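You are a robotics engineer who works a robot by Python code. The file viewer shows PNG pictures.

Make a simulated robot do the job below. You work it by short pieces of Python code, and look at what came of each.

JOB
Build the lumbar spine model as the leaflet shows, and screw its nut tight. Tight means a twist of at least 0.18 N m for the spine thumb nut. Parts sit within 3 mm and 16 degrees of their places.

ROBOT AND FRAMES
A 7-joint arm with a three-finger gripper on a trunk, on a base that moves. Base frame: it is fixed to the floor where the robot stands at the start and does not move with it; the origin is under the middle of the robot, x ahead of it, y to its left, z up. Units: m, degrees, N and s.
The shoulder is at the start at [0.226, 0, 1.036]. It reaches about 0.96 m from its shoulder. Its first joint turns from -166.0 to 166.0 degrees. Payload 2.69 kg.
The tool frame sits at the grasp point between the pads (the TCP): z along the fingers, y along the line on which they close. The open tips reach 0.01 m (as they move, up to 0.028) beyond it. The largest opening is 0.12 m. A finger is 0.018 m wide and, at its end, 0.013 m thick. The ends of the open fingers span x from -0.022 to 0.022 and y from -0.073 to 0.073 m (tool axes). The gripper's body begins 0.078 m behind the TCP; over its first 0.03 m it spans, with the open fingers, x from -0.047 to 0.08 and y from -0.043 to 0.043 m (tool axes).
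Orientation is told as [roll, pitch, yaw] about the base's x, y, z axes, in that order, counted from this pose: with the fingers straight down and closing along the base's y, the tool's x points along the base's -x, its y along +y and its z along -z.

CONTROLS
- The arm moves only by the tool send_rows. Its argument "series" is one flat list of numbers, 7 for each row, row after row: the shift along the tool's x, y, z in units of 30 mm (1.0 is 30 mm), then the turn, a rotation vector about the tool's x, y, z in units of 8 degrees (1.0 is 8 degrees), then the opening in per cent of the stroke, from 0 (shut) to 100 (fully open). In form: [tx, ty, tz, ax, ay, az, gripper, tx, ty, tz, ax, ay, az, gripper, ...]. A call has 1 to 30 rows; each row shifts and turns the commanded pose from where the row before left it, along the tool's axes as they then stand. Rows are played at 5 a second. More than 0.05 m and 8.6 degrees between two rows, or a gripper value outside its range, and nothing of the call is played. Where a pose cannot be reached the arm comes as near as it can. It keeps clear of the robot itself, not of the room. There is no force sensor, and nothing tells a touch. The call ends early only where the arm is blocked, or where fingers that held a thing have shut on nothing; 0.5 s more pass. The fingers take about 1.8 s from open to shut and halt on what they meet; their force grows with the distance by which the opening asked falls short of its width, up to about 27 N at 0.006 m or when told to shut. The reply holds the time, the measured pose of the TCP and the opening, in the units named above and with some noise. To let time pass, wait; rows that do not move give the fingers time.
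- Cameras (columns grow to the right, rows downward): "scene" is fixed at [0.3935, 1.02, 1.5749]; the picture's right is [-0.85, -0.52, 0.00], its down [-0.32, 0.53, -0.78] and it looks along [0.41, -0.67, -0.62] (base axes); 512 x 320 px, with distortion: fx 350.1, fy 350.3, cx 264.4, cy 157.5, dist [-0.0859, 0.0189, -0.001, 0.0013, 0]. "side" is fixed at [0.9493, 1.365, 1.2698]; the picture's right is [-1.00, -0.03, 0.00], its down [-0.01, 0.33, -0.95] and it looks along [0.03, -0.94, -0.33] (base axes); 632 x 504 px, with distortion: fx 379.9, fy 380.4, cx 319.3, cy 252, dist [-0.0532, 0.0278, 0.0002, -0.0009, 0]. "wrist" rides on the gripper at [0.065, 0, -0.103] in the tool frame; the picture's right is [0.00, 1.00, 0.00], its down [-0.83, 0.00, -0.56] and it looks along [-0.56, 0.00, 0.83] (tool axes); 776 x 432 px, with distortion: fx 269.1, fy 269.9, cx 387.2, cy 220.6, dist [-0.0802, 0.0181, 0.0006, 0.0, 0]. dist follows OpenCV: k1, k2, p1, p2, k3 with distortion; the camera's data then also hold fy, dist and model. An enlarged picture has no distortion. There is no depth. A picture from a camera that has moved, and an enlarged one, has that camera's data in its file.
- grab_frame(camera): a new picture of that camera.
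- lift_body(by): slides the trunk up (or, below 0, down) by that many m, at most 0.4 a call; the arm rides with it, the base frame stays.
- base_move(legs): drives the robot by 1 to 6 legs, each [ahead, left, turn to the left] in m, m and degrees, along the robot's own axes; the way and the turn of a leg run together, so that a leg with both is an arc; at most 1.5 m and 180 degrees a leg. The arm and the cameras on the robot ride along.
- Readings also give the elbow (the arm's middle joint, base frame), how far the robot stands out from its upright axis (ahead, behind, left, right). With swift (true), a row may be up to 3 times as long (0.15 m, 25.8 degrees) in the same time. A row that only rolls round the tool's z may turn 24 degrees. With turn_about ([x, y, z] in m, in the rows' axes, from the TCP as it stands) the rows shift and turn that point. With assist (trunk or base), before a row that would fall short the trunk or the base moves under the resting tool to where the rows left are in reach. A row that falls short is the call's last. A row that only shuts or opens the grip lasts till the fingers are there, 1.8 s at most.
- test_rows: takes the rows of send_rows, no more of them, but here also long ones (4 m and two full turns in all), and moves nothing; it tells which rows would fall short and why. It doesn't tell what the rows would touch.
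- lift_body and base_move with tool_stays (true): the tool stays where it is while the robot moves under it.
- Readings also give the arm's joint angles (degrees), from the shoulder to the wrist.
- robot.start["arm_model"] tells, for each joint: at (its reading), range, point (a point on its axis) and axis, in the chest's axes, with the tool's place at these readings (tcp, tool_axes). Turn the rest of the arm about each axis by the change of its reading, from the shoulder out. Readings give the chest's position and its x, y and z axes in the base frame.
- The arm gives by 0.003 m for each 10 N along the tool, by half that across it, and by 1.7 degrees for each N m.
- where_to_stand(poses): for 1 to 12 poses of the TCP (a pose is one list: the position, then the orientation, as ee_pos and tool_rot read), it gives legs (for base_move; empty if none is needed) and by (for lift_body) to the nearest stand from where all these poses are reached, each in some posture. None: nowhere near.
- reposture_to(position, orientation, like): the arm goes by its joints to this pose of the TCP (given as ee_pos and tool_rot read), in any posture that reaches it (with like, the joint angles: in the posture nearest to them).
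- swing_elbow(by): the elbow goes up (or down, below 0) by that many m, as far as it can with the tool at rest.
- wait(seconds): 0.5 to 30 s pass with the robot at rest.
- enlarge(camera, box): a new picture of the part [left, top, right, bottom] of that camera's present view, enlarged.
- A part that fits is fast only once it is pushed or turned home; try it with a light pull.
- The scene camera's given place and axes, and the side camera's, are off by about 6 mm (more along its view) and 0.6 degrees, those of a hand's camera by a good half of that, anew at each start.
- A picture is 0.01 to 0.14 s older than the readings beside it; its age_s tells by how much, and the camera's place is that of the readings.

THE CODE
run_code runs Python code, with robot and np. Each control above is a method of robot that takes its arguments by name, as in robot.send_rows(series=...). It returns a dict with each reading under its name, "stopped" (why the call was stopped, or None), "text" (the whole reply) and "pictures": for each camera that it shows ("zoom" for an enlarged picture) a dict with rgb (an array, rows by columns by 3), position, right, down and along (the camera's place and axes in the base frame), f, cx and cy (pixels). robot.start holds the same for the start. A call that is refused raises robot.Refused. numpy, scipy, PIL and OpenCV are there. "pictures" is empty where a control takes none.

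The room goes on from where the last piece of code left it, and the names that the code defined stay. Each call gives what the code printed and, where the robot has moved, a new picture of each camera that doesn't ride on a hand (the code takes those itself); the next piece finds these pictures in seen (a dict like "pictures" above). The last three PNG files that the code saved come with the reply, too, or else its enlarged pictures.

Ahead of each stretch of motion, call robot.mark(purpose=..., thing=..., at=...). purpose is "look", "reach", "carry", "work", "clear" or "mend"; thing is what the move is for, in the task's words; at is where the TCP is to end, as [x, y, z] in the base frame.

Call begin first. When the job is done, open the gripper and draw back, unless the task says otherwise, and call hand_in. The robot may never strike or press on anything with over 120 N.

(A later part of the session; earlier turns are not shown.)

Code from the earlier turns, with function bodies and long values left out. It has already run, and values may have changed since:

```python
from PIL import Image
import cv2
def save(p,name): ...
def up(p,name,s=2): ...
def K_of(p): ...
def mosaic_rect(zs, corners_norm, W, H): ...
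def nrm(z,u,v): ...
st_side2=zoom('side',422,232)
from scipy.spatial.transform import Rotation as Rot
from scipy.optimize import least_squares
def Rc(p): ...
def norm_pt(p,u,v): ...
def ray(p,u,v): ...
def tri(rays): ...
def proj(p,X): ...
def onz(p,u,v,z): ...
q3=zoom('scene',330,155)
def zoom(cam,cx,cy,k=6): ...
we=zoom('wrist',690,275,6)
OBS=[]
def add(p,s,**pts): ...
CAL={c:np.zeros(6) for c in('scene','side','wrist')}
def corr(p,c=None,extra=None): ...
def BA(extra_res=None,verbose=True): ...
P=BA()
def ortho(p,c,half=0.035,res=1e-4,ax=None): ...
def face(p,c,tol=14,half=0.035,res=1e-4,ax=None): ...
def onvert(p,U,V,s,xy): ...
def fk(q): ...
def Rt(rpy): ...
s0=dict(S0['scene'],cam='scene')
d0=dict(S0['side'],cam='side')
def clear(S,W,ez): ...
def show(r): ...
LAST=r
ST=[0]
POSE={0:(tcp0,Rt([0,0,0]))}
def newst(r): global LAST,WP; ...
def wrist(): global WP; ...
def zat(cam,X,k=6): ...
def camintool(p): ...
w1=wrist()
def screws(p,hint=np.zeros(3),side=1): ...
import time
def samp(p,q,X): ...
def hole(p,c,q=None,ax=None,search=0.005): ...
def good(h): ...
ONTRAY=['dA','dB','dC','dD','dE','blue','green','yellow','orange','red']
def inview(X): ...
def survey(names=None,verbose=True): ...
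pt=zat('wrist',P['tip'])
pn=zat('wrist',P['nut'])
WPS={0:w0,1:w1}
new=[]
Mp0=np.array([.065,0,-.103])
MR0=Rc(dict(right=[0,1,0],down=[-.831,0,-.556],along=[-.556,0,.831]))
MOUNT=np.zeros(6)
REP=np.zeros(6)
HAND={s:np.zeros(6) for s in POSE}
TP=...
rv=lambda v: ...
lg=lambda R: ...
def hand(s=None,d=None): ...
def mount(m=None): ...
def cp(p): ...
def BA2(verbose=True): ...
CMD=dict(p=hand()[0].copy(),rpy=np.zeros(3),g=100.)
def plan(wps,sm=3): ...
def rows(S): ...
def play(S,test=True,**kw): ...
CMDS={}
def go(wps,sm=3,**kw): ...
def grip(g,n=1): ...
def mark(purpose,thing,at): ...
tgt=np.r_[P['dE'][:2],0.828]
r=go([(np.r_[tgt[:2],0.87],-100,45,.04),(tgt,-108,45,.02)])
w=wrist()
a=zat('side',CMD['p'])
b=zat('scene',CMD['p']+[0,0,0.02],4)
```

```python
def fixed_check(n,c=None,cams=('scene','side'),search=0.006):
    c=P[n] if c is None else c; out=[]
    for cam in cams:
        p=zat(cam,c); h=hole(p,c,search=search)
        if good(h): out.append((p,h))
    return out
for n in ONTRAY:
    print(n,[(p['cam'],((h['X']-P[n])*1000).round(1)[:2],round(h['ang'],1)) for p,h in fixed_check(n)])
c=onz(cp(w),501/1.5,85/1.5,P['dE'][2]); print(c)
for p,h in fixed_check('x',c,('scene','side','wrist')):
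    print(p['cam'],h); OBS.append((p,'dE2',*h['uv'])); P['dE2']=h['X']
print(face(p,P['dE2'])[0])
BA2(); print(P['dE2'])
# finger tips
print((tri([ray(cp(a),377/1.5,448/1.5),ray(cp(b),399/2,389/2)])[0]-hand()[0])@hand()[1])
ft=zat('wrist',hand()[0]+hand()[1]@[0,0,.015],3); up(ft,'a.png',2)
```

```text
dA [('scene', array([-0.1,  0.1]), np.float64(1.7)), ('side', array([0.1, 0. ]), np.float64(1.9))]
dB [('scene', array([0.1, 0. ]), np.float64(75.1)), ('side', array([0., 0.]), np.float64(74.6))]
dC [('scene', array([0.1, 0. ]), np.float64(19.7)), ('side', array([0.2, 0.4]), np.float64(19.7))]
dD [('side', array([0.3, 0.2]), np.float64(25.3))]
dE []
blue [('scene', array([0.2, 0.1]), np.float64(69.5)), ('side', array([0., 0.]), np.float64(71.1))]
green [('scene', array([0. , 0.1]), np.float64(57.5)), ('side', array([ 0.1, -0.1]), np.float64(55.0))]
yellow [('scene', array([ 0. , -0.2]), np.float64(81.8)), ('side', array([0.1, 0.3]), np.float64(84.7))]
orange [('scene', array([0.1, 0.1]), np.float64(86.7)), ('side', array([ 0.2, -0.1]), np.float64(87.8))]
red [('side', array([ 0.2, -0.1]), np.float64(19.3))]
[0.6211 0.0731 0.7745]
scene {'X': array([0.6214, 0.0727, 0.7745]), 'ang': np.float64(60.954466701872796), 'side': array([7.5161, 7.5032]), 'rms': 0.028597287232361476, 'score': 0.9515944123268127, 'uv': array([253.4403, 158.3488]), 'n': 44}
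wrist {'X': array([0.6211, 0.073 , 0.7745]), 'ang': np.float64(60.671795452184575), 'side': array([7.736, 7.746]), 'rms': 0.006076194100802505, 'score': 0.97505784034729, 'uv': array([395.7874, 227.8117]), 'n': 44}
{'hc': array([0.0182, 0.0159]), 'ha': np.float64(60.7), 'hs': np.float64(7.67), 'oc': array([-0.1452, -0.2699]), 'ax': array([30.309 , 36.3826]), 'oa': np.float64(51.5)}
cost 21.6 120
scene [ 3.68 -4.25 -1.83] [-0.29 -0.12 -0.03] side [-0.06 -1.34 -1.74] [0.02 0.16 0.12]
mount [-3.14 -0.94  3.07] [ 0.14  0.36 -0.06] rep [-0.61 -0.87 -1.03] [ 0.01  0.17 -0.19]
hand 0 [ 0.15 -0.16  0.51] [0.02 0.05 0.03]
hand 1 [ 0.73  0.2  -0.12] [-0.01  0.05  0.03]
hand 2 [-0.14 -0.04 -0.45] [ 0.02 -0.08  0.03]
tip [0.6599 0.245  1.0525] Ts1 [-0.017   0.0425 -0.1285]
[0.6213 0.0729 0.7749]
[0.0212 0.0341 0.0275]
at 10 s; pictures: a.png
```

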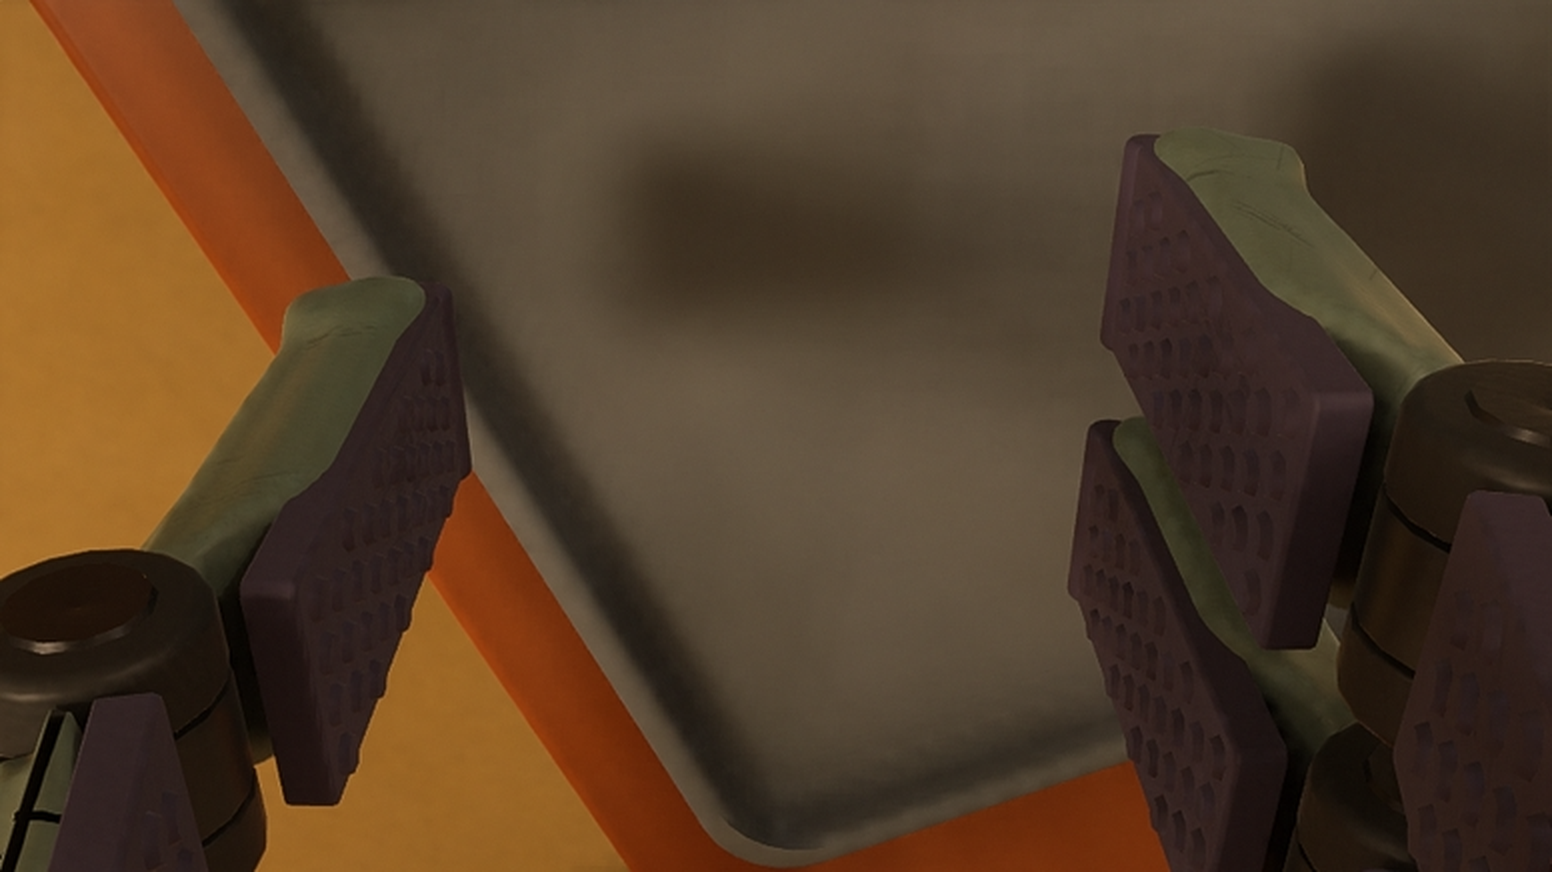

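```python
print('rim',onz(cp(w),385/1.5,100/1.5,0.772),onz(cp(w),440/1.5,200/1.5,0.772))
ONTRAY[ONTRAY.index('dE')]='dE2'
def play(S,test=True,**kw):
    R=rows(S)
    for i in range(0,len(R),30):
        ser=[float(x) for x in R[i:i+30].ravel()]
        if test:
            t=robot.test_rows(series=ser)
            if 'every row is in reach' not in t['text']: raise RuntimeError(t['text'])
        r=robot.send_rows(series=ser,**kw); e=S[min(i+30,len(R))]
        CMD.update(p=e[:3].copy(),rpy=e[3:6].copy(),g=float(e[6])); newst(r); CMDS[ST[0]]=(CMD['p'].copy(),CMD['rpy'].copy())
        if r['stopped'] or np.linalg.norm(np.array(r['ee_pos'])-CMD['p'])>.008: print(r['text']); raise RuntimeError('stopped %s'%r['stopped'])
    show(r); print('read-cmd',((np.array(r['ee_pos'])-CMD['p'])*1000).round(1)); return r
c=P['dE2'][:2]-[0.0002,0.0007]
mark('reach','first disc',np.r_[c,0.795])
r=go([(np.r_[c,0.825],-119.2,40,.025),(np.r_[c,0.7948],-119.2,40,.01)])
w=wrist();WPS[ST[0]]=w; up(w,'a.png',1.5)
survey(); BA2()
print('disc in tool',(P['dE2']-hand()[0])@hand()[1])
b=zat('scene',P['dE2']);up(b,'b.png',2)
```

```text
rim [0.5807 0.0822 0.772 ] [0.5826 0.0445 0.772 ]
{'stopped': None, 'time_s': 12.3, 'ee_pos': [0.6221, 0.0727, 0.796], 'tool_rot': [-0.2, 0.1, -119.0], 'opening': 0.0484, 'joint angles': [108.8, 102.3, -97.4, 124.5, -83.6, 77.1, -46.7], 'elbow': [0.2737, 0.0178, 1.1082], 'chest position': [0.2531, 0.3637, 1.0351]}
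read-cmd [1.  0.5 1.2]
dD [ 0.92 -0.03  0.  ] 26.7 [7.77 7.78] 0.004
red [ 1.39 -0.62  0.  ] 17.2 [7.77 7.79] 0.006
cost 24.6 130
scene [ 3.6  -4.38 -2.04] [-0.29 -0.12 -0.03] side [-0.31 -1.41 -1.96] [0.02 0.16 0.12]
mount [-3.16 -1.14  3.19] [ 0.13  0.36 -0.05] rep [-0.63 -0.74 -0.47] [ 0.02  0.16 -0.18]
hand 0 [ 0.19 -0.19  0.69] [0.02 0.05 0.04]
hand 1 [0.8  0.22 0.06] [-0.01  0.05  0.04]
hand 2 [ 0.09 -0.13 -0.23] [ 0.02 -0.11  0.01]
hand 3 [-0.41 -0.21 -0.59] [ 0.01 -0.   -0.05]
tip [0.6601 0.2448 1.0526] Ts1 [-0.017   0.0423 -0.1284]
disc in tool [ 0.0001 -0.0004  0.0204]
at 12 s; pictures: scene, side, a.png, b.png
```

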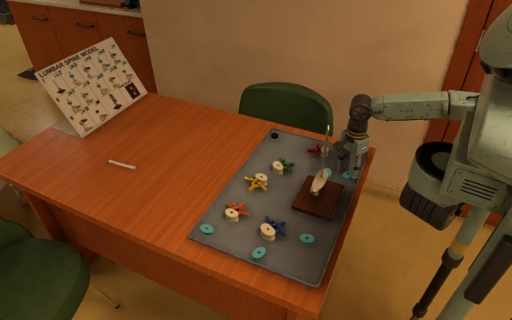

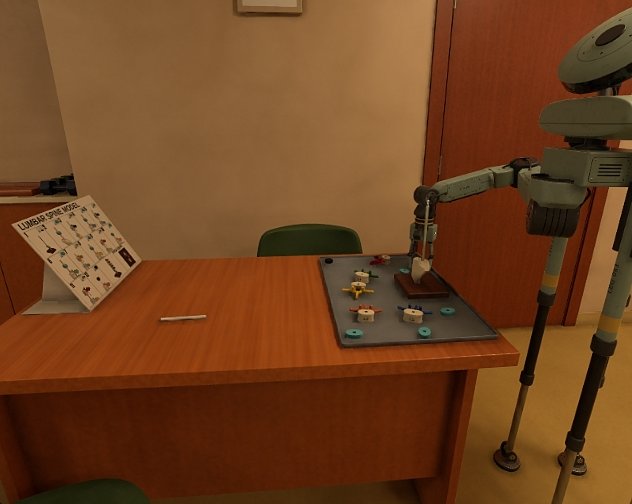

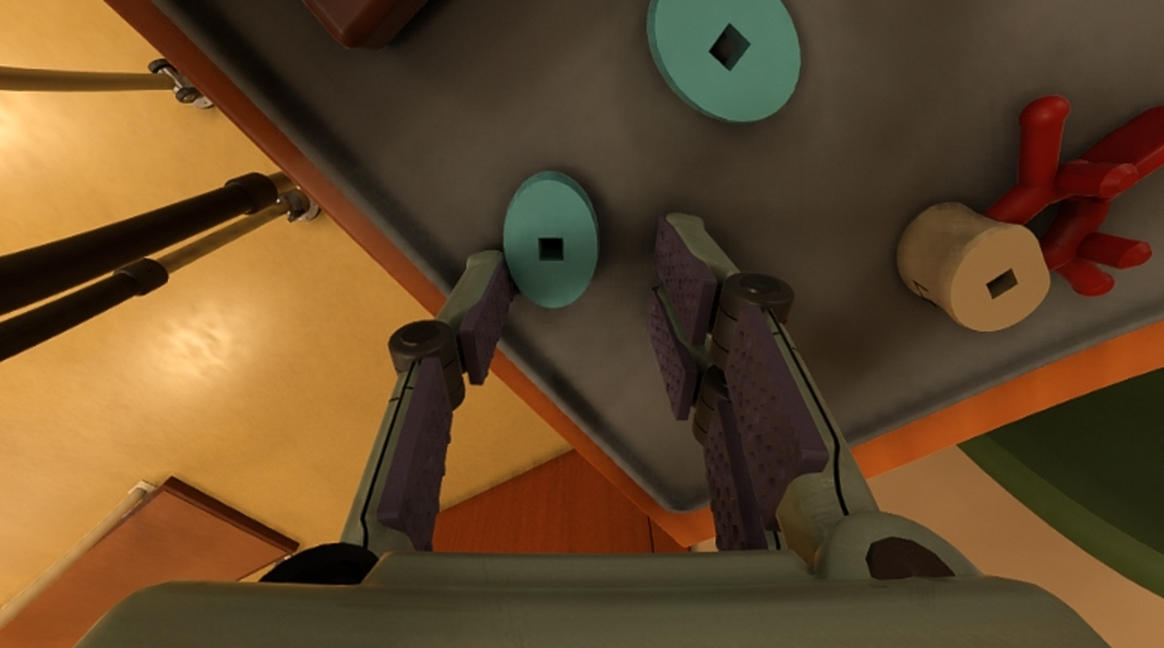

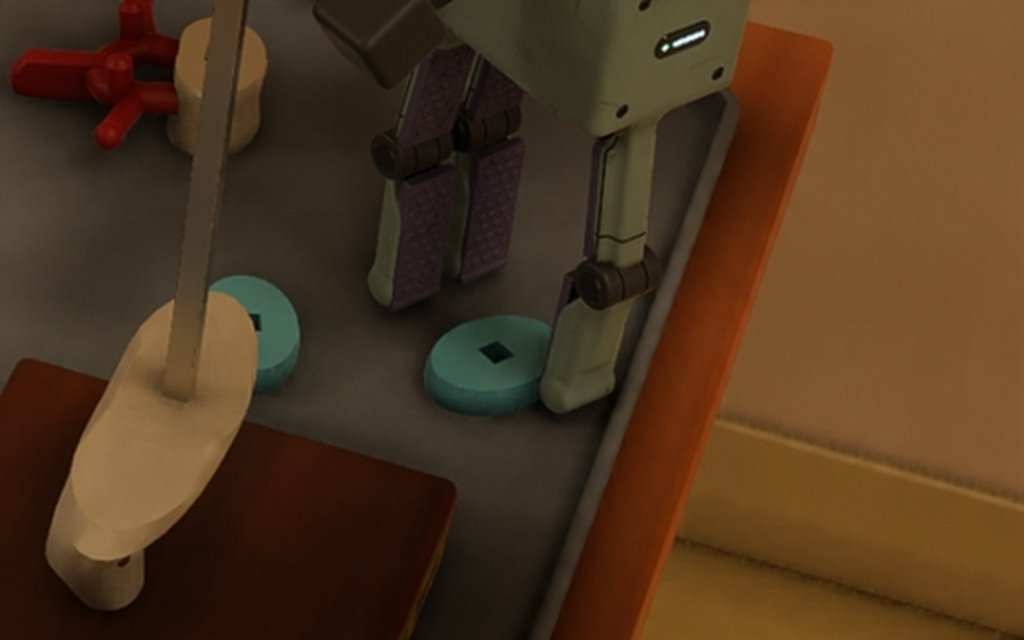

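```python
c=onz(cp(w),551/1.5,249/1.5,P['dE2'][2]); print(c,P['dE2'])
for i in range(2):
    wrist()
    for p,h in fixed_check('x',c,('scene','wrist')):
        print(p['cam'],h['X'],h['ang'],h['side'],(h['X']-hand()[0])@hand()[1],p['age_s'])
    time.sleep(0.5)
up(p,'a.png',1.5)
```

```text
[0.6193 0.0885 0.775 ] [0.6214 0.0728 0.775 ]
scene [0.6194 0.0886 0.775 ] 60.94241096800526 [7.5192 7.5742] [ 0.0129 -0.0098  0.0205] 0.09
wrist [0.6192 0.0885 0.775 ] 61.20725170637219 [7.6583 7.6737] [ 0.0127 -0.0099  0.0205] 0.093
scene [0.6194 0.0886 0.775 ] 61.07910971207178 [7.542 7.553] [ 0.0129 -0.0098  0.0205] 0.09
wrist [0.6192 0.0885 0.775 ] 61.214163640054615 [7.6605 7.6745] [ 0.0127 -0.0099  0.0205] 0.093
at 12 s; pictures: a.png
```

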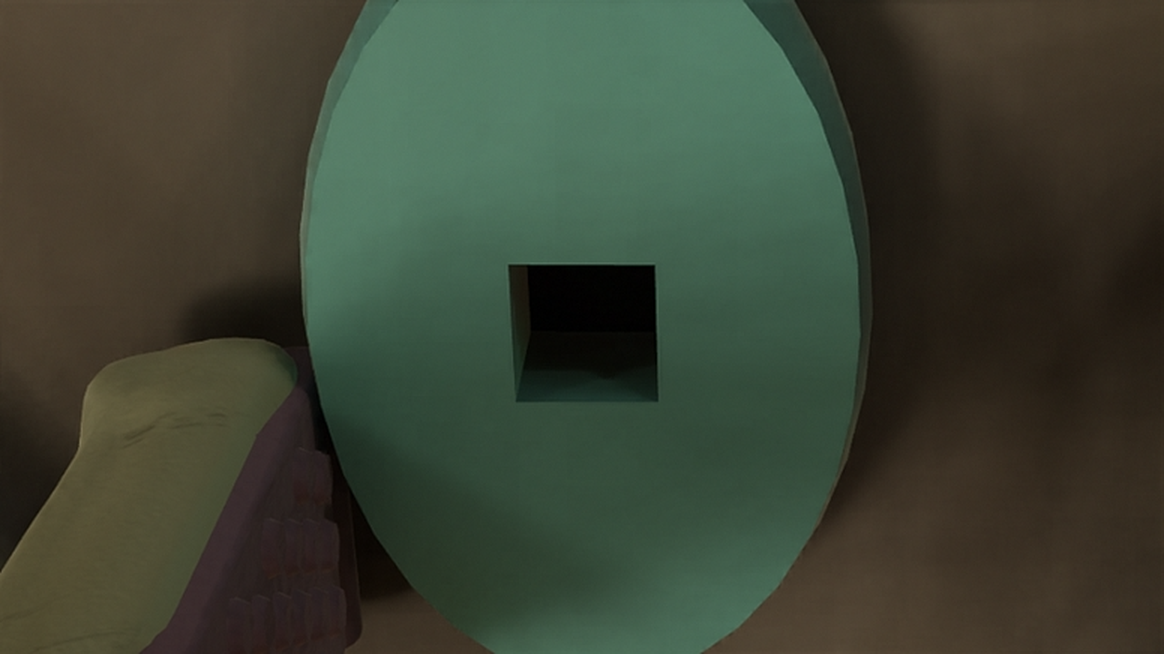

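```python
P['dE3']=h['X'].copy(); ONTRAY[ONTRAY.index('dE2')]='dE3'
for p,h in fixed_check('dE3',None,('scene','wrist')): OBS.append((p,'dE3',*h['uv']))
def foot(p,c,yaw,op,z,half=0.06,res=2e-4):
    im=ortho(p,np.r_[c[:2],z],half,res).copy(); m=im.shape[0]//2; R=Rt([0,0,yaw])
    for x0,x1,s in((-.009,.009,-1),(.004,.022,1),(-.022,-.004,1)):
        q=np.array([R@[x,s*y,0] for x,y in((x0,op/2),(x1,op/2),(x1,op/2+.013),(x0,op/2+.013))])
        cv2.polylines(im,[np.int32(np.c_[m+q[:,0]/res,m-q[:,1]/res])],True,(255,255,0),1)
    return im
Image.fromarray(np.hstack([foot(w1,P['dE3'],-118.9,.040,.770),foot(w,P['dE3'],-118.9,.040,.770)])).save('a.png')
```

```text
at 12 s; pictures: a.png
```

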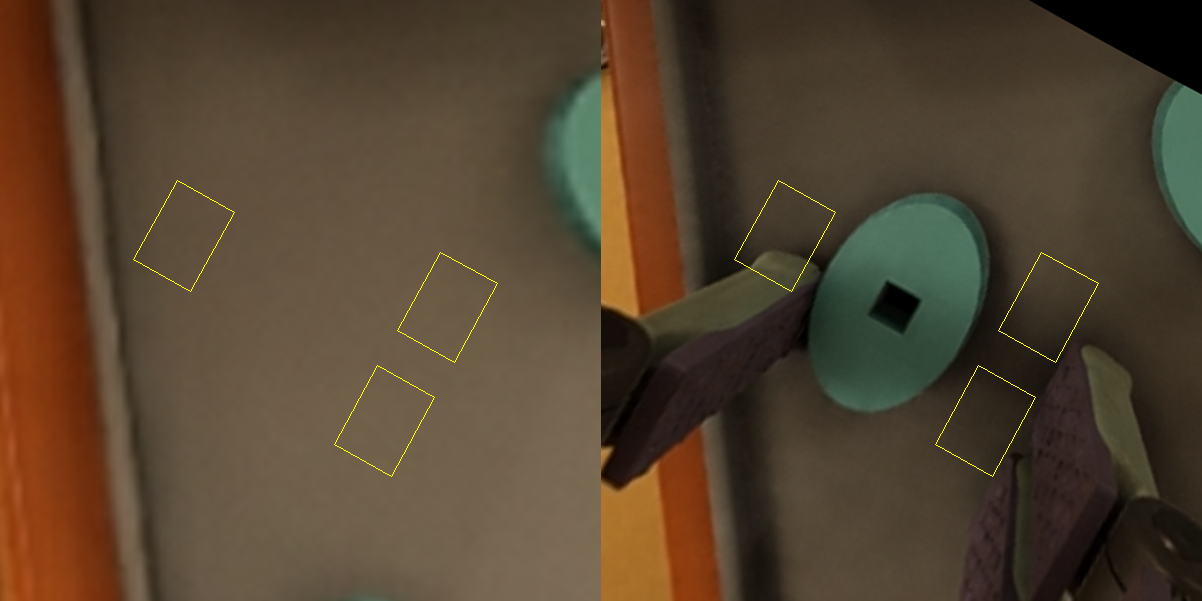

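```python
t,R=hand(); d=np.r_[(P['dE3']-t)[:2],0]; p0=CMD['p'].copy()
mark('reach','first disc',p0+d)
r=go([(p0+R@[0.004,-0.007,0],-119,37,.008),(p0+d+[0,0,-.0003],-118.9,33,.008)],sm=2)
w=wrist();WPS[ST[0]]=w; survey(); BA2(False)
def rel(n):
    p=zat('wrist',P[n]); h=hole(p,P[n],search=.008); return h,(h['X']-hand()[0])@hand()[1]
h,x=rel('dE3'); print(good(h),h['ang'],x*1000)
if good(h) and abs(x[:2]).max()<.002:
    grip(18)
    w=wrist();WPS[ST[0]]=w; survey(['dD','red']); BA2()
    h,x=rel('dE3'); print(h,x*1000); up(zat('wrist',P['dE3'],3),'a.png',1.5)
```

```text
{'stopped': None, 'time_s': 13.6, 'ee_pos': [0.6198, 0.0888, 0.7941], 'tool_rot': [-0.2, 0.1, -119.0], 'opening': 0.0411, 'joint angles': [108.7, 102.6, -97.3, 127.1, -83.9, 76.8, -44.0], 'elbow': [0.2729, 0.0193, 1.1077], 'chest position': [0.2531, 0.3637, 1.0351]}
read-cmd [ 1.2  0.6 -0.4]
dD [0.17 0.64 0.  ] 26.7 [7.73 7.75] 0.005
dE3 [0.1  0.68 0.  ] 61.6 [7.71 7.47] 0.016
red [0.11 0.69 0.  ] 17.3 [7.72 7.72] 0.009
True 61.29205626266703 [ 0.0396 -0.4436 19.0409]
{'stopped': None, 'time_s': 14.7, 'ee_pos': [0.6197, 0.0889, 0.7944], 'tool_rot': [-0.2, 0.1, -119.0], 'opening': 0.0275, 'joint angles': [108.8, 102.6, -97.2, 127.2, -83.9, 76.8, -44.0], 'elbow': [0.2731, 0.0191, 1.11], 'chest position': [0.2531, 0.3637, 1.0351]}
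read-cmd [ 1.1  0.7 -0.1]
dD [0.78 0.35 0.  ] 26.7 [7.69 7.71] 0.004
red [0.43 0.92 0.  ] 17.3 [7.68 7.69] 0.009
cost 29.0 153
scene [ 3.4  -4.45 -2.56] [-0.3  -0.13 -0.02] side [-0.64 -1.34 -2.54] [0.02 0.16 0.13]
mount [-3.19 -1.18  3.23] [ 0.11  0.38 -0.04] rep [-0.83 -0.83 -0.62] [ 0.04  0.16 -0.18]
hand 0 [ 0.15 -0.15  0.66] [0.   0.07 0.03]
hand 1 [0.81 0.29 0.05] [-0.03  0.07  0.03]
hand 2 [ 0.22  0.05 -0.29] [ 0.01 -0.1   0.02]
hand 3 [-0.23 -0.01 -0.66] [ 0.01  0.03 -0.06]
hand 4 [ 0.04 -0.5  -0.18] [-0.02 -0.01  0.  ]
hand 5 [-0.78 -0.22  0.33] [-0.01 -0.05  0.  ]
tip [0.6602 0.2449 1.0526] Ts1 [-0.017   0.0422 -0.1285]
{'X': array([0.6179, 0.0894, 0.7749]), 'ang': np.float64(61.281399041831854), 'side': array([7.73 , 7.315]), 'rms': 0.019001601277528382, 'score': 0.854689359664917, 'uv': array([368.628 , 219.5329]), 'n': 44} [ 0.0982 -1.1419 19.8697]
at 15 s; pictures: scene, side, a.png
```

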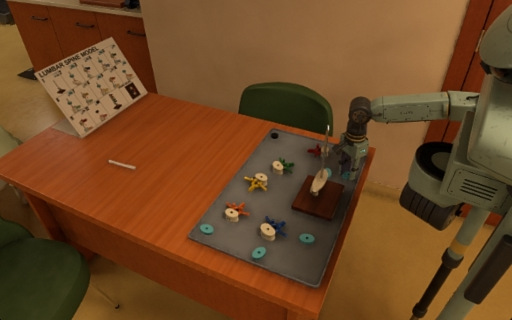

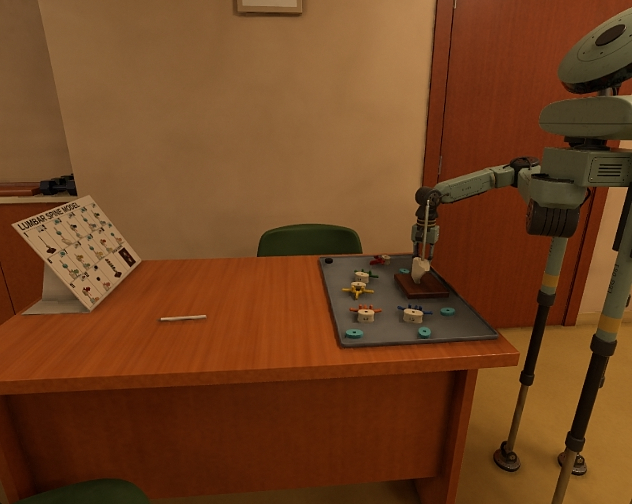

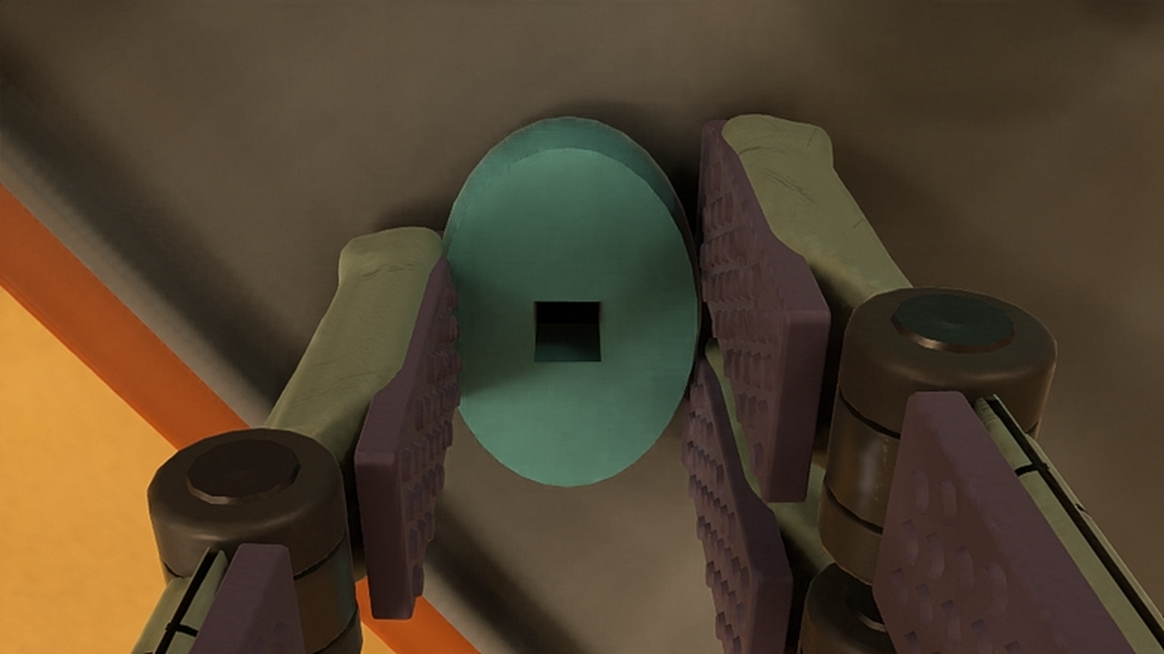

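```python
def hole(p,c,q=None,ax=None,search=0.005):
    q=cp(p) if q is None else q
    ex,ey=(np.array([1.,0,0]),np.array([0,1.,0])) if ax is None else ax
    res=2e-4; n=int((search+.008)/res); g=np.arange(-n,n+1)*res
    im=samp(p,q,np.array(c)+g[None,:,None]*ex+g[:,None,None]*ey).astype(np.float32)
    k=np.arange(-40,41)*res; best=(-2,)
    for a in np.radians(np.arange(0,90,5)):
        u=k[None]*np.cos(a)+k[:,None]*np.sin(a); v=-k[None]*np.sin(a)+k[:,None]*np.cos(a)
        m=cv2.matchTemplate(im,(np.maximum(abs(u),abs(v))>.0038).astype(np.float32),cv2.TM_CCOEFF_NORMED)
        i,j=np.unravel_index(m.argmax(),m.shape)
        if m[i,j]>best[0]: best=(m[i,j],g[j+40],g[i+40],a)
    sc,x,y,a=best; hs=np.array([.0038,.0038])
    for it in range(4):
        A=[];b=[]
        for s in range(4):
            an=a+s*np.pi/2; nn=np.array([np.cos(an),np.sin(an)]); tt=np.array([-nn[1],nn[0]])
            ts=np.linspace(-.0026,.0026,11); ds=np.linspace(-.0016,.0016,65)
            v=0
            for dt in(-.0002,0,.0002):
                xy=np.array([x,y])+(ts+dt)[:,None,None]*tt+(hs[s%2]+ds)[None,:,None]*nn
                v=v+samp(p,q,np.array(c)+xy[...,:1]*ex+xy[...,1:]*ey)/3
            X0=np.array(c)+x*ex+y*ey; pxs=np.linalg.norm(np.diff(proj(q,np.array([X0,X0+(nn[0]*ex+nn[1]*ey)*5e-5])),axis=0))
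            from scipy.ndimage import gaussian_filter1d
            G=gaussian_filter1d(v,max(.6/pxs,.8),axis=1,order=1,mode='nearest')
            for t,gr in zip(ts,G):
                idx=np.where((gr[1:-1]>gr[:-2])&(gr[1:-1]>=gr[2:])&(gr[1:-1]>.33*gr.max())&(gr[1:-1]/pxs>4))[0]
                if len(idx)==0: continue
                i=idx[-1]+1; d=ds[i]+(ds[1]-ds[0])*.5*(gr[i-1]-gr[i+1])/(gr[i-1]-2*gr[i]+gr[i+1])
                A.append([nn[0],nn[1],-t,s%2==0,s%2==1]); b.append(d)
        if len(b)<20: return None
        A=np.array(A,float);b=np.array(b);w=np.ones(len(b))
        for _ in range(6):
            d=np.linalg.lstsq(A*w[:,None],b*w,rcond=None)[0]; e=A@d-b; w=1/np.sqrt(1+(e/7e-5)**2)
        x+=d[0];y+=d[1];a+=d[2];hs+=d[3:]
    X=np.array(c)+x*ex+y*ey
    return dict(X=X,ang=float(np.degrees(a)%90),side=hs*2000,rms=float(np.median(abs(e))*1000),score=float(sc),uv=proj(q,X)[0],n=len(b))
def toolcam(p):
    q=dict(p);mp,mR=mount();q['position']=mp;q['right'],q['down'],q['along']=mR.T;return q
def inhand(c):
    t,R=hand(); p=zat('wrist',t+R@c); h=hole(p,c,q=toolcam(p)); h['ang']=(h['ang']+45)%90-45
    print('in hand',(h['X']*1000).round(2),round(h['ang'],2),h['side'].round(2),good(h)); return h
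HELD=inhand(np.array([0,-.001,.0199]))
ONTRAY.remove('dE3')
HEAD=6.7
def over(z,yaw): return np.r_[P['tip'][:2]-(Rt([0,0,yaw])@HELD['X'])[:2],z]
yaw=HEAD-90+HELD['ang']; tg=over(1.088,yaw)-[.0005,.0004,0]
mark('carry','first disc',np.r_[tg[:2],0.985])
r=robot.swing_elbow(by=0.11); newst(r); show(r)
r=go([([.619,.089,.83],-118.9,18,.025),([.63,.115,1.04],-92,18,.045),([.65,.19,1.10],yaw,18,.04),(tg+[0,0,.004],yaw,18,.025),(tg,yaw,18,.008)])
w=wrist();WPS[ST[0]]=w; up(w,'a.png',1.5); survey(); BA2()
HELD=inhand(HELD['X']); t,R=hand(); print('hole - tip',(t+R@HELD['X']-P['tip'])*1000)
a=zat('side',P['tip']);b=zat('scene',P['tip']);up(a,'b.png',1.5);up(b,'c.png',2)
```

```text
in hand [ 0.1  -1.17 19.9 ] -0.17 [7.75 7.46] True
{'stopped': None, 'time_s': 15.5, 'ee_pos': [0.6196, 0.0888, 0.7945], 'tool_rot': [-0.2, 0.0, -118.9], 'opening': 0.0275, 'joint angles': [107.0, 112.1, -102.6, 127.2, -78.8, 67.3, -45.6], 'elbow': [0.289, 0.0326, 1.1664], 'chest position': [0.2538, 0.3637, 1.0357]}
{'stopped': None, 'time_s': 18.5, 'ee_pos': [0.6594, 0.2442, 1.0887], 'tool_rot': [0.0, 0.0, -83.7], 'opening': 0.0275, 'joint angles': [87.2, 111.5, -53.9, 116.6, -52.7, 109.0, -53.4], 'elbow': [0.3976, 0.0381, 1.1861], 'chest position': [0.2537, 0.3635, 1.0355]}
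read-cmd [-1.4 -0.4  0.7]
green [-1.7  -1.16  0.  ] 56.8 [7.68 7.68] 0.011
yellow [-1.67 -1.27  0.  ] 81.9 [7.68 7.7 ] 0.007
cost 32.1 163
scene [ 3.9  -4.56 -1.53] [-0.3  -0.13 -0.03] side [ 0.03 -1.52 -1.32] [0.02 0.15 0.12]
mount [-3.28 -1.09  3.18] [ 0.12  0.41 -0.05] rep [-0.68 -0.56 -0.63] [ 0.04  0.16 -0.18]
hand 1 [ 0.8   0.05 -0.07] [-0.04  0.07  0.02]
hand 2 [ 0.05  0.03 -0.3 ] [ 0.01 -0.1   0.03]
hand 3 [-0.4  -0.03 -0.62] [ 0.01  0.02 -0.07]
hand 4 [-0.14 -0.54 -0.14] [-0.02 -0.01 -0.  ]
hand 5 [-0.95 -0.26  0.35] [-0.01 -0.05 -0.  ]
hand 7 [0.94 0.65 0.12] [ 0.03 -0.03  0.04]
tip [0.6601 0.2447 1.0526] Ts1 [-0.017   0.0423 -0.1285]
in hand [-2.67 -1.   19.9 ] 0.09 [7.65 7.51] False
hole - tip [-0.4197 -2.6043 16.3479]
at 19 s; pictures: scene, side, a.png, b.png, c.png
```

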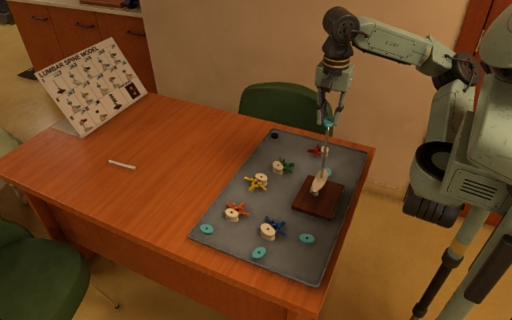

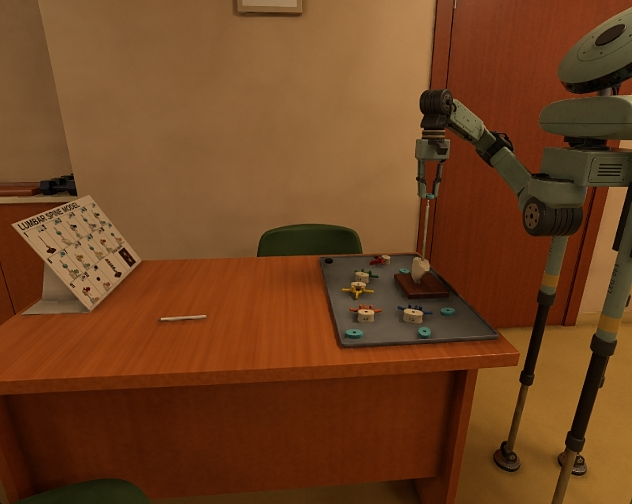

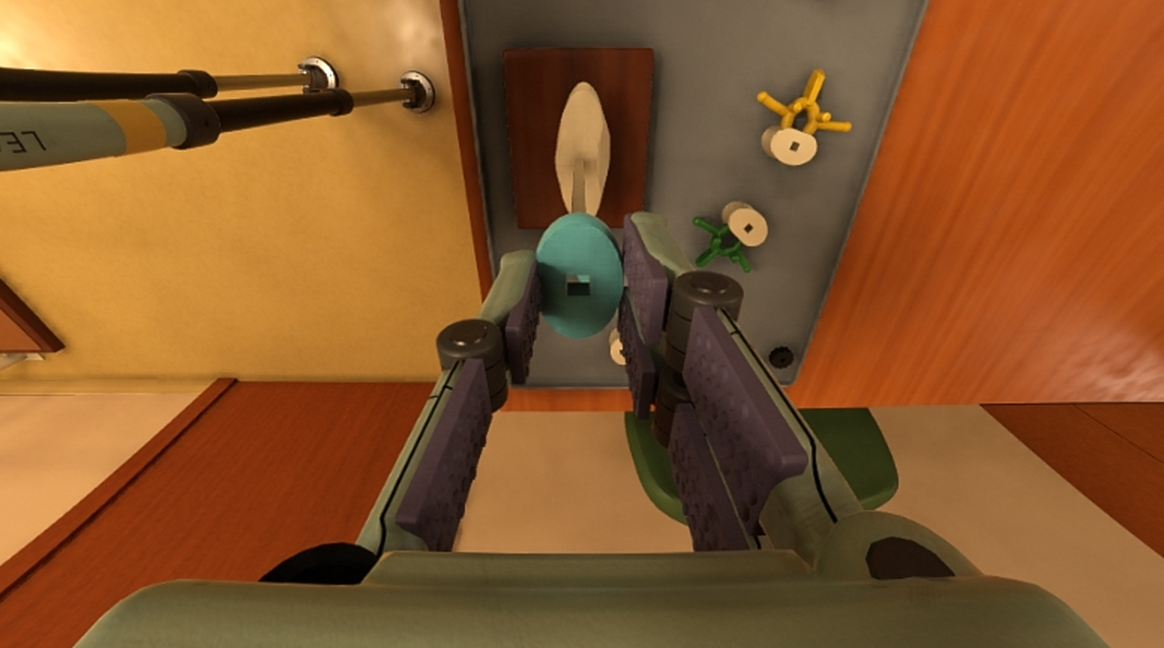

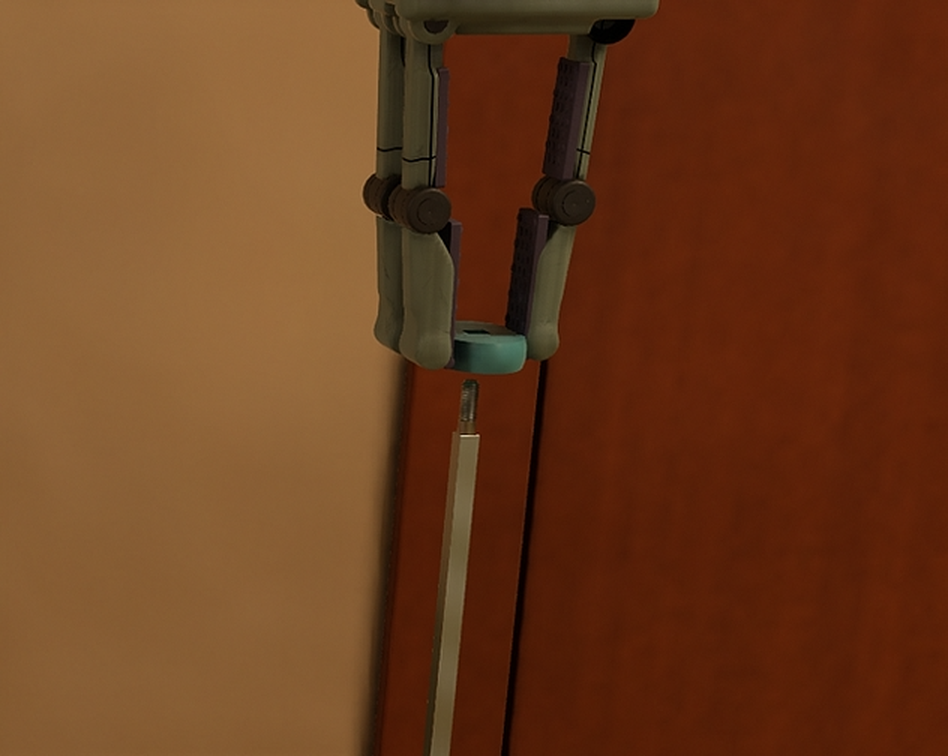

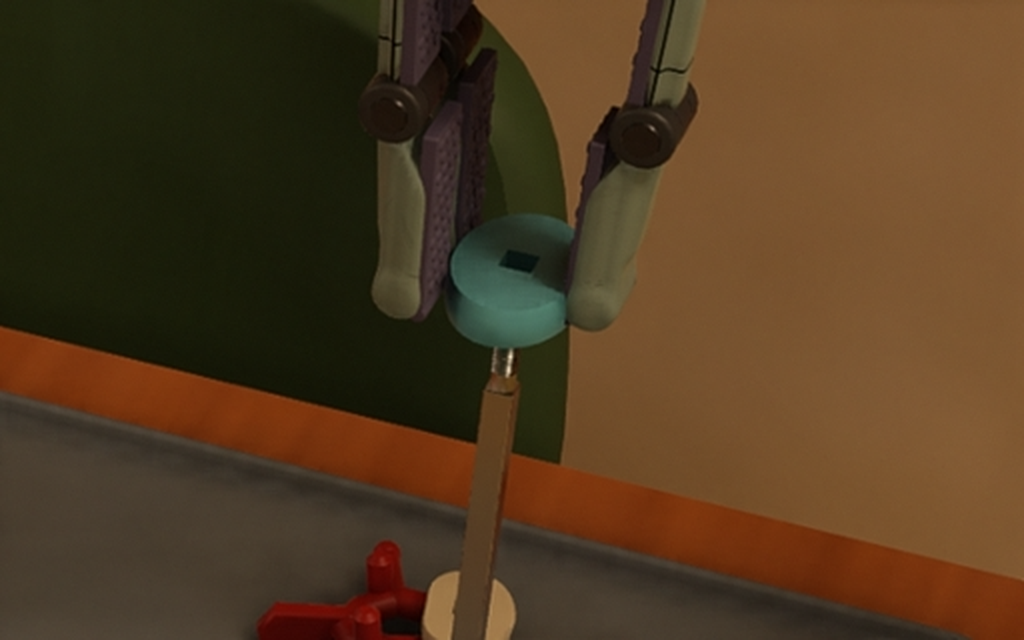

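```python
from scipy.ndimage import gaussian_filter1d
def samp3(p,uv):
    im=p.get('f32')
    if im is None: im=p['f32']=p['rgb'].astype(np.float32)
    return cv2.remap(im,uv[...,0].astype(np.float32),uv[...,1].astype(np.float32),cv2.INTER_CUBIC,borderMode=cv2.BORDER_REPLICATE)
def edges(p,q,X,Tn,Nn,rng=.0012,thr=4,pick='outer',frac=.33):
    """edge points near 3D points X with tangents Tn and outward normals Nn: gives uv and ok"""
    u0=proj(q,X);ut=proj(q,X+Tn*1e-4)-u0;ut/=np.linalg.norm(ut,axis=1)[:,None]
    un=np.c_[-ut[:,1],ut[:,0]];dn=((proj(q,X+Nn*rng)-u0)*un).sum(1);un*=np.sign(dn)[:,None]
    out=np.zeros_like(u0);ok=np.zeros(len(X),bool);H,W=p['rgb'].shape[:2]
    for i in range(len(X)):
        L=max(abs(dn[i]),1.5)+1; ds=np.arange(-L,L+.01,.25)
        if not(L<u0[i,0]<W-1-L and L<u0[i,1]<H-1-L): continue
        v=samp3(p,u0[i]+ds[None,:,None]*un[i]+np.array([-1.,0,1])[:,None,None]*ut[i]).mean(0)
        gr=np.linalg.norm(gaussian_filter1d(v,2.4,axis=0,order=1,mode='nearest'),axis=1)*4
        idx=np.where((gr[1:-1]>gr[:-2])&(gr[1:-1]>=gr[2:])&(gr[1:-1]>frac*gr.max())&(gr[1:-1]>thr))[0]+1
        if len(idx)==0: continue
        j={'outer':idx[-1],'inner':idx[0],'max':idx[gr[idx].argmax()],'near':idx[abs(ds[idx]).argmin()]}[pick]
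        out[i]=u0[i]+un[i]*(ds[j]+.125*(gr[j-1]-gr[j+1])/(gr[j-1]-2*gr[j]+gr[j+1]));ok[i]=True
    return out,un,ok
def sqmodel(h=.0038):
    X=[];T=[];N=[]
    for s in range(4):
        an=s*np.pi/2;n=np.array([np.cos(an),np.sin(an),0]);t=np.array([-n[1],n[0],0])
        for k in np.linspace(-.0024,.0024,7): X.append(n*h+t*k);T.append(t);N.append(n)
    return np.array(X),np.array(T),np.array(N)
def sqfit(p,c,ang,q=None,rng=.001):
    q=cp(p) if q is None else q; X,T,N=sqmodel(); x=np.array([0,0,np.radians(ang),0.])
    f=lambda x:(X+N*x[3])@rv([0,0,x[2]]).T+c+[x[0],x[1],0]
    for it in range(3):
        R=rv([0,0,x[2]]); uv,un,ok=edges(p,q,f(x),T@R.T,N@R.T,rng if it==0 else .0006,thr=3,frac=.2)
        if ok.sum()<12: return None
        s=least_squares(lambda x:np.r_[((proj(q,f(x))-uv)*un).sum(1)[ok],x[3]/.0002],x,loss='cauchy',f_scale=.4,x_scale=[1e-3,1e-3,.1,1e-3]);x=s.x
    Xc=c+[x[0],x[1],0]
    return dict(X=Xc,ang=float(np.degrees(x[2])),side=7.6+2000*x[3],n=int(ok.sum()),rms=float(np.median(abs(s.fun))),uv=proj(q,Xc)[0])
def inhand(c,ang=0,rng=.0015):
    t,R=hand(); p=zat('wrist',t+R@c); h=sqfit(p,np.array(c),ang,q=toolcam(p),rng=rng); h['p']=p
    print('in hand',(h['X']*1000).round(2),'ang',round(h['ang'],2),'side',round(h['side'],2),h['n'],round(h['rms'],2)); return h
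HELD=inhand(np.array([0,-.001,.0199])); t,R=hand(); Xh=t+R@HELD['X']; print('hole - tip',(Xh-P['tip'])*1000)
hs=sqfit(b,Xh,HEAD); print('scene',(hs['X']-P['tip'])*1000,hs)
X,e=tri([ray(cp(b),*hs['uv']),ray(cp(HELD['p']),*HELD['uv'])]);print((X-P['tip'])*1000,e)
# rod model fit from its silhouette edges in the fixed cameras and the wrist views
def rod_edges(p,x,zs):
    q=cp(p);R=rv([0,0,x[3]]);cs=np.array([[1,1,0],[1,-1,0],[-1,-1,0],[-1,1,0]])*x[2]@R.T
    d=np.r_[x[:2],0]-np.r_[q['position'][:2],0];n=np.array([-d[1],d[0],0]);n/=np.linalg.norm(n)
    an=[((d+c)@n)/((d+c)@d) for c in cs]
    X=[np.r_[x[:2],z]+cs[i] for i in(np.argmax(an),np.argmin(an)) for z in zs]
    return np.array(X),np.array([[0,0,1.]]*len(X)),np.array([n]*len(zs)+[-n]*len(zs))
def rodfit(views,x0=None,fix=False):
    x=np.r_[P['tip'][:2],.0033,np.radians(HEAD)] if x0 is None else x0.copy(); xx=x.copy()
    for it in range(3):
        E=[edges(p,cp(p),*rod_edges(p,x,zs),rng=.001,pick='max') for p,zs in views]
        def rs(x): return [((proj(cp(p),rod_edges(p,x,zs)[0])-uv)*un).sum(1)[ok] for (p,zs),(uv,un,ok) in zip(views,E)]
        s=least_squares(lambda x:np.r_[np.concatenate(rs(x)),(x[3]-np.radians(HEAD))*1e3,(x[2]-xx[2])*(1e6 if fix else 0)],x,loss='cauchy',f_scale=.4,x_scale=[1e-3,1e-3,1e-3,.1]);x=s.x
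    print('rod',x[:2],'-tip',((x[:2]-P['tip'][:2])*1000).round(2),'side',round(x[2]*2000,2),[(len(r),round(float(np.median(abs(r))),2)) for r in rs(x)]);return x
wr=zat('wrist',np.r_[P['tip'][:2],.9],5)
RX=rodfit([(st_side2,np.linspace(.88,1.03,30)),(q3,np.linspace(.88,1.03,30)),(we,np.linspace(.9,.99,20)),(wr,np.linspace(.87,.97,20))])
up(wr,'a.png',1.5)
def overlay(p,polys,s=3,crop=None):
    q=cp(p); im=cv2.resize(p['rgb'],None,fx=s,fy=s,interpolation=cv2.INTER_CUBIC); im=np.clip(255*(im/255.)**.7,0,255).astype(np.uint8)
    for X in polys:
        for u in (proj(q,X)+.5)*s-.5: cv2.circle(im,tuple(np.int32(np.round(u*16))),12,(255,0,0),-1,cv2.LINE_AA,4)
    if crop:
        H,W=im.shape[:2]; im=im[H//2-crop:H//2+crop,W//2-crop:W//2+crop]
    return im
th=np.linspace(0,2*np.pi,48,endpoint=False); ell=np.c_[.0213*np.cos(th),.0146*np.sin(th),0*th]
polys=[t+(HELD['X']+ell)@R.T,t+(HELD['X']+ell+[0,0,.01])@R.T,t+(HELD['X']+sqmodel()[0])@R.T,P['tip'][None]]
Image.fromarray(np.hstack([overlay(a,polys,6,400),overlay(b,polys,6,400)])).save('b.png')
```

```text
in hand [-0.02 -0.97 19.9 ] ang -0.09 side 7.76 28 0.12
hole - tip [-0.6859  0.0345 16.3492]
scene [-0.2635 -0.5353 16.3492] {'X': array([0.6598, 0.2442, 1.0689]), 'ang': 5.65305512276599, 'side': np.float64(7.636769959198639), 'n': 28, 'rms': 0.05362300138614134, 'uv': array([259.2003, 130.1827])}
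[-0.6622  0.4021 16.9993] [np.float64(6.972871727377337e-05), np.float64(6.972871727379118e-05)]
rod [0.6597 0.244 ] -tip [-0.36 -0.68] side 6.84 [(60, 0.06), (60, 0.1), (36, 0.25), (40, 0.3)]
at 19 s; pictures: a.png, b.png
```

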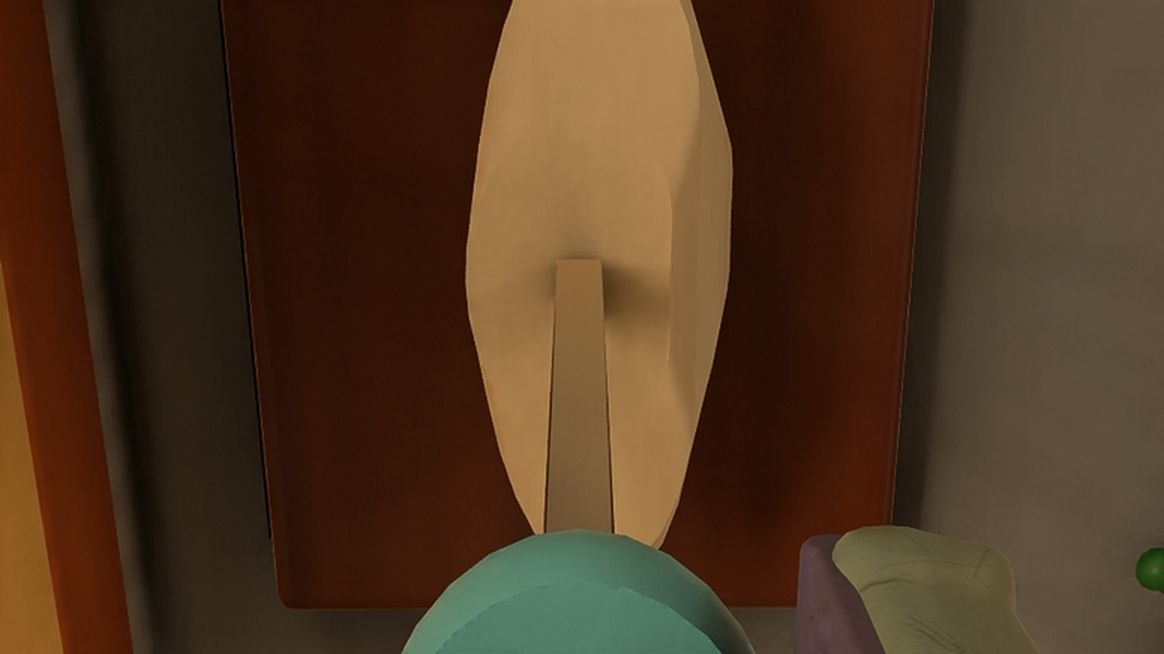

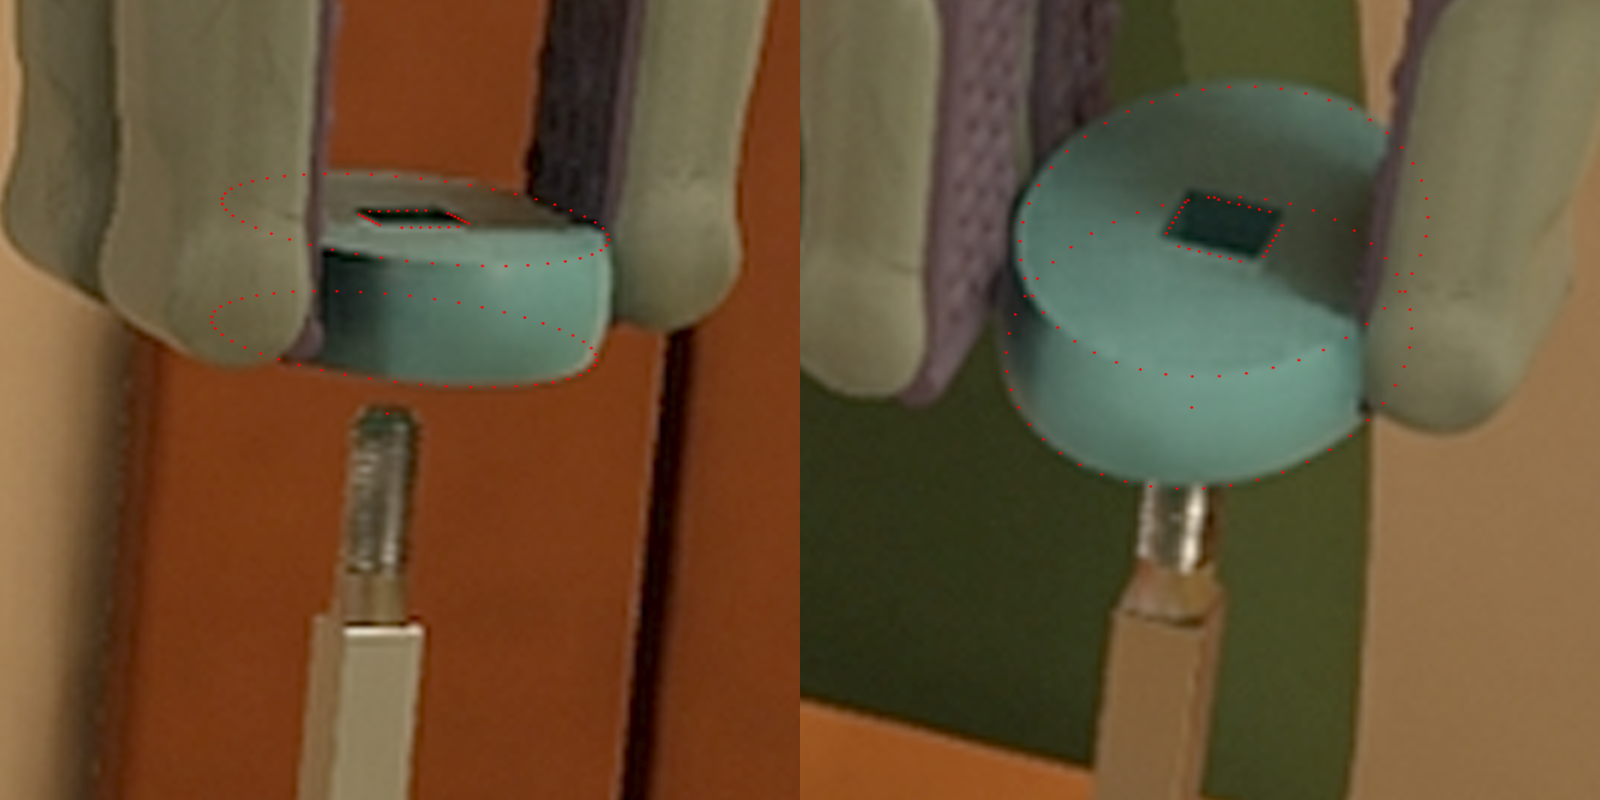

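```python
n='h%d'%ST[0]; P[n]=X; OBS.append((HELD['p'],n,*HELD['uv']));OBS.append((b,n,*hs['uv']))
OBS.append((a,n,(411+.5+632*3-400)/6-.5,(217+.5+504*3-400)/6-.5))
p0=CMD['p']+[.0005,-.0004,0]
r=go([(p0-[0,0,.003],yaw,18,.003),(p0-[0,0,.0215],yaw,18,.005)],sm=2)
w=wrist();WPS[ST[0]]=w; survey(); BA2(False)
HELD=inhand(HELD['X']); t,R=hand(); print('hole - tip',(t+R@HELD['X']-P['tip'])*1000)
a=zat('side',P['tip']);b=zat('scene',P['tip'])
polys=[t+(HELD['X']+ell)@R.T,t+(HELD['X']+sqmodel()[0])@R.T,P['tip'][None]]
Image.fromarray(np.hstack([overlay(a,polys,6,400),overlay(b,polys,6,400)])).save('b.png')
Image.fromarray(overlay(HELD['p'],polys,4,500)).save('a.png')
```

```text
{'stopped': None, 'time_s': 20.1, 'ee_pos': [0.6629, 0.2457, 1.066], 'tool_rot': [0.0, 0.0, -83.7], 'opening': 0.0275, 'joint angles': [87.5, 109.6, -55.8, 119.3, -54.6, 107.3, -52.8], 'elbow': [0.3982, 0.032, 1.1763], 'chest position': [0.2538, 0.3635, 1.0356]}
read-cmd [ 1.6  1.5 -0.5]
green [1.19 0.24 0.  ] 57.1 [7.64 7.68] 0.01
yellow [1.21 0.19 0.  ] 82.1 [7.67 7.69] 0.008
in hand [-0.05 -1.01 19.9 ] ang 0.15 side 7.78 23 0.22
hole - tip [ 1.3735  0.6165 -6.3418]
at 20 s; pictures: scene, side, b.png, a.png
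```

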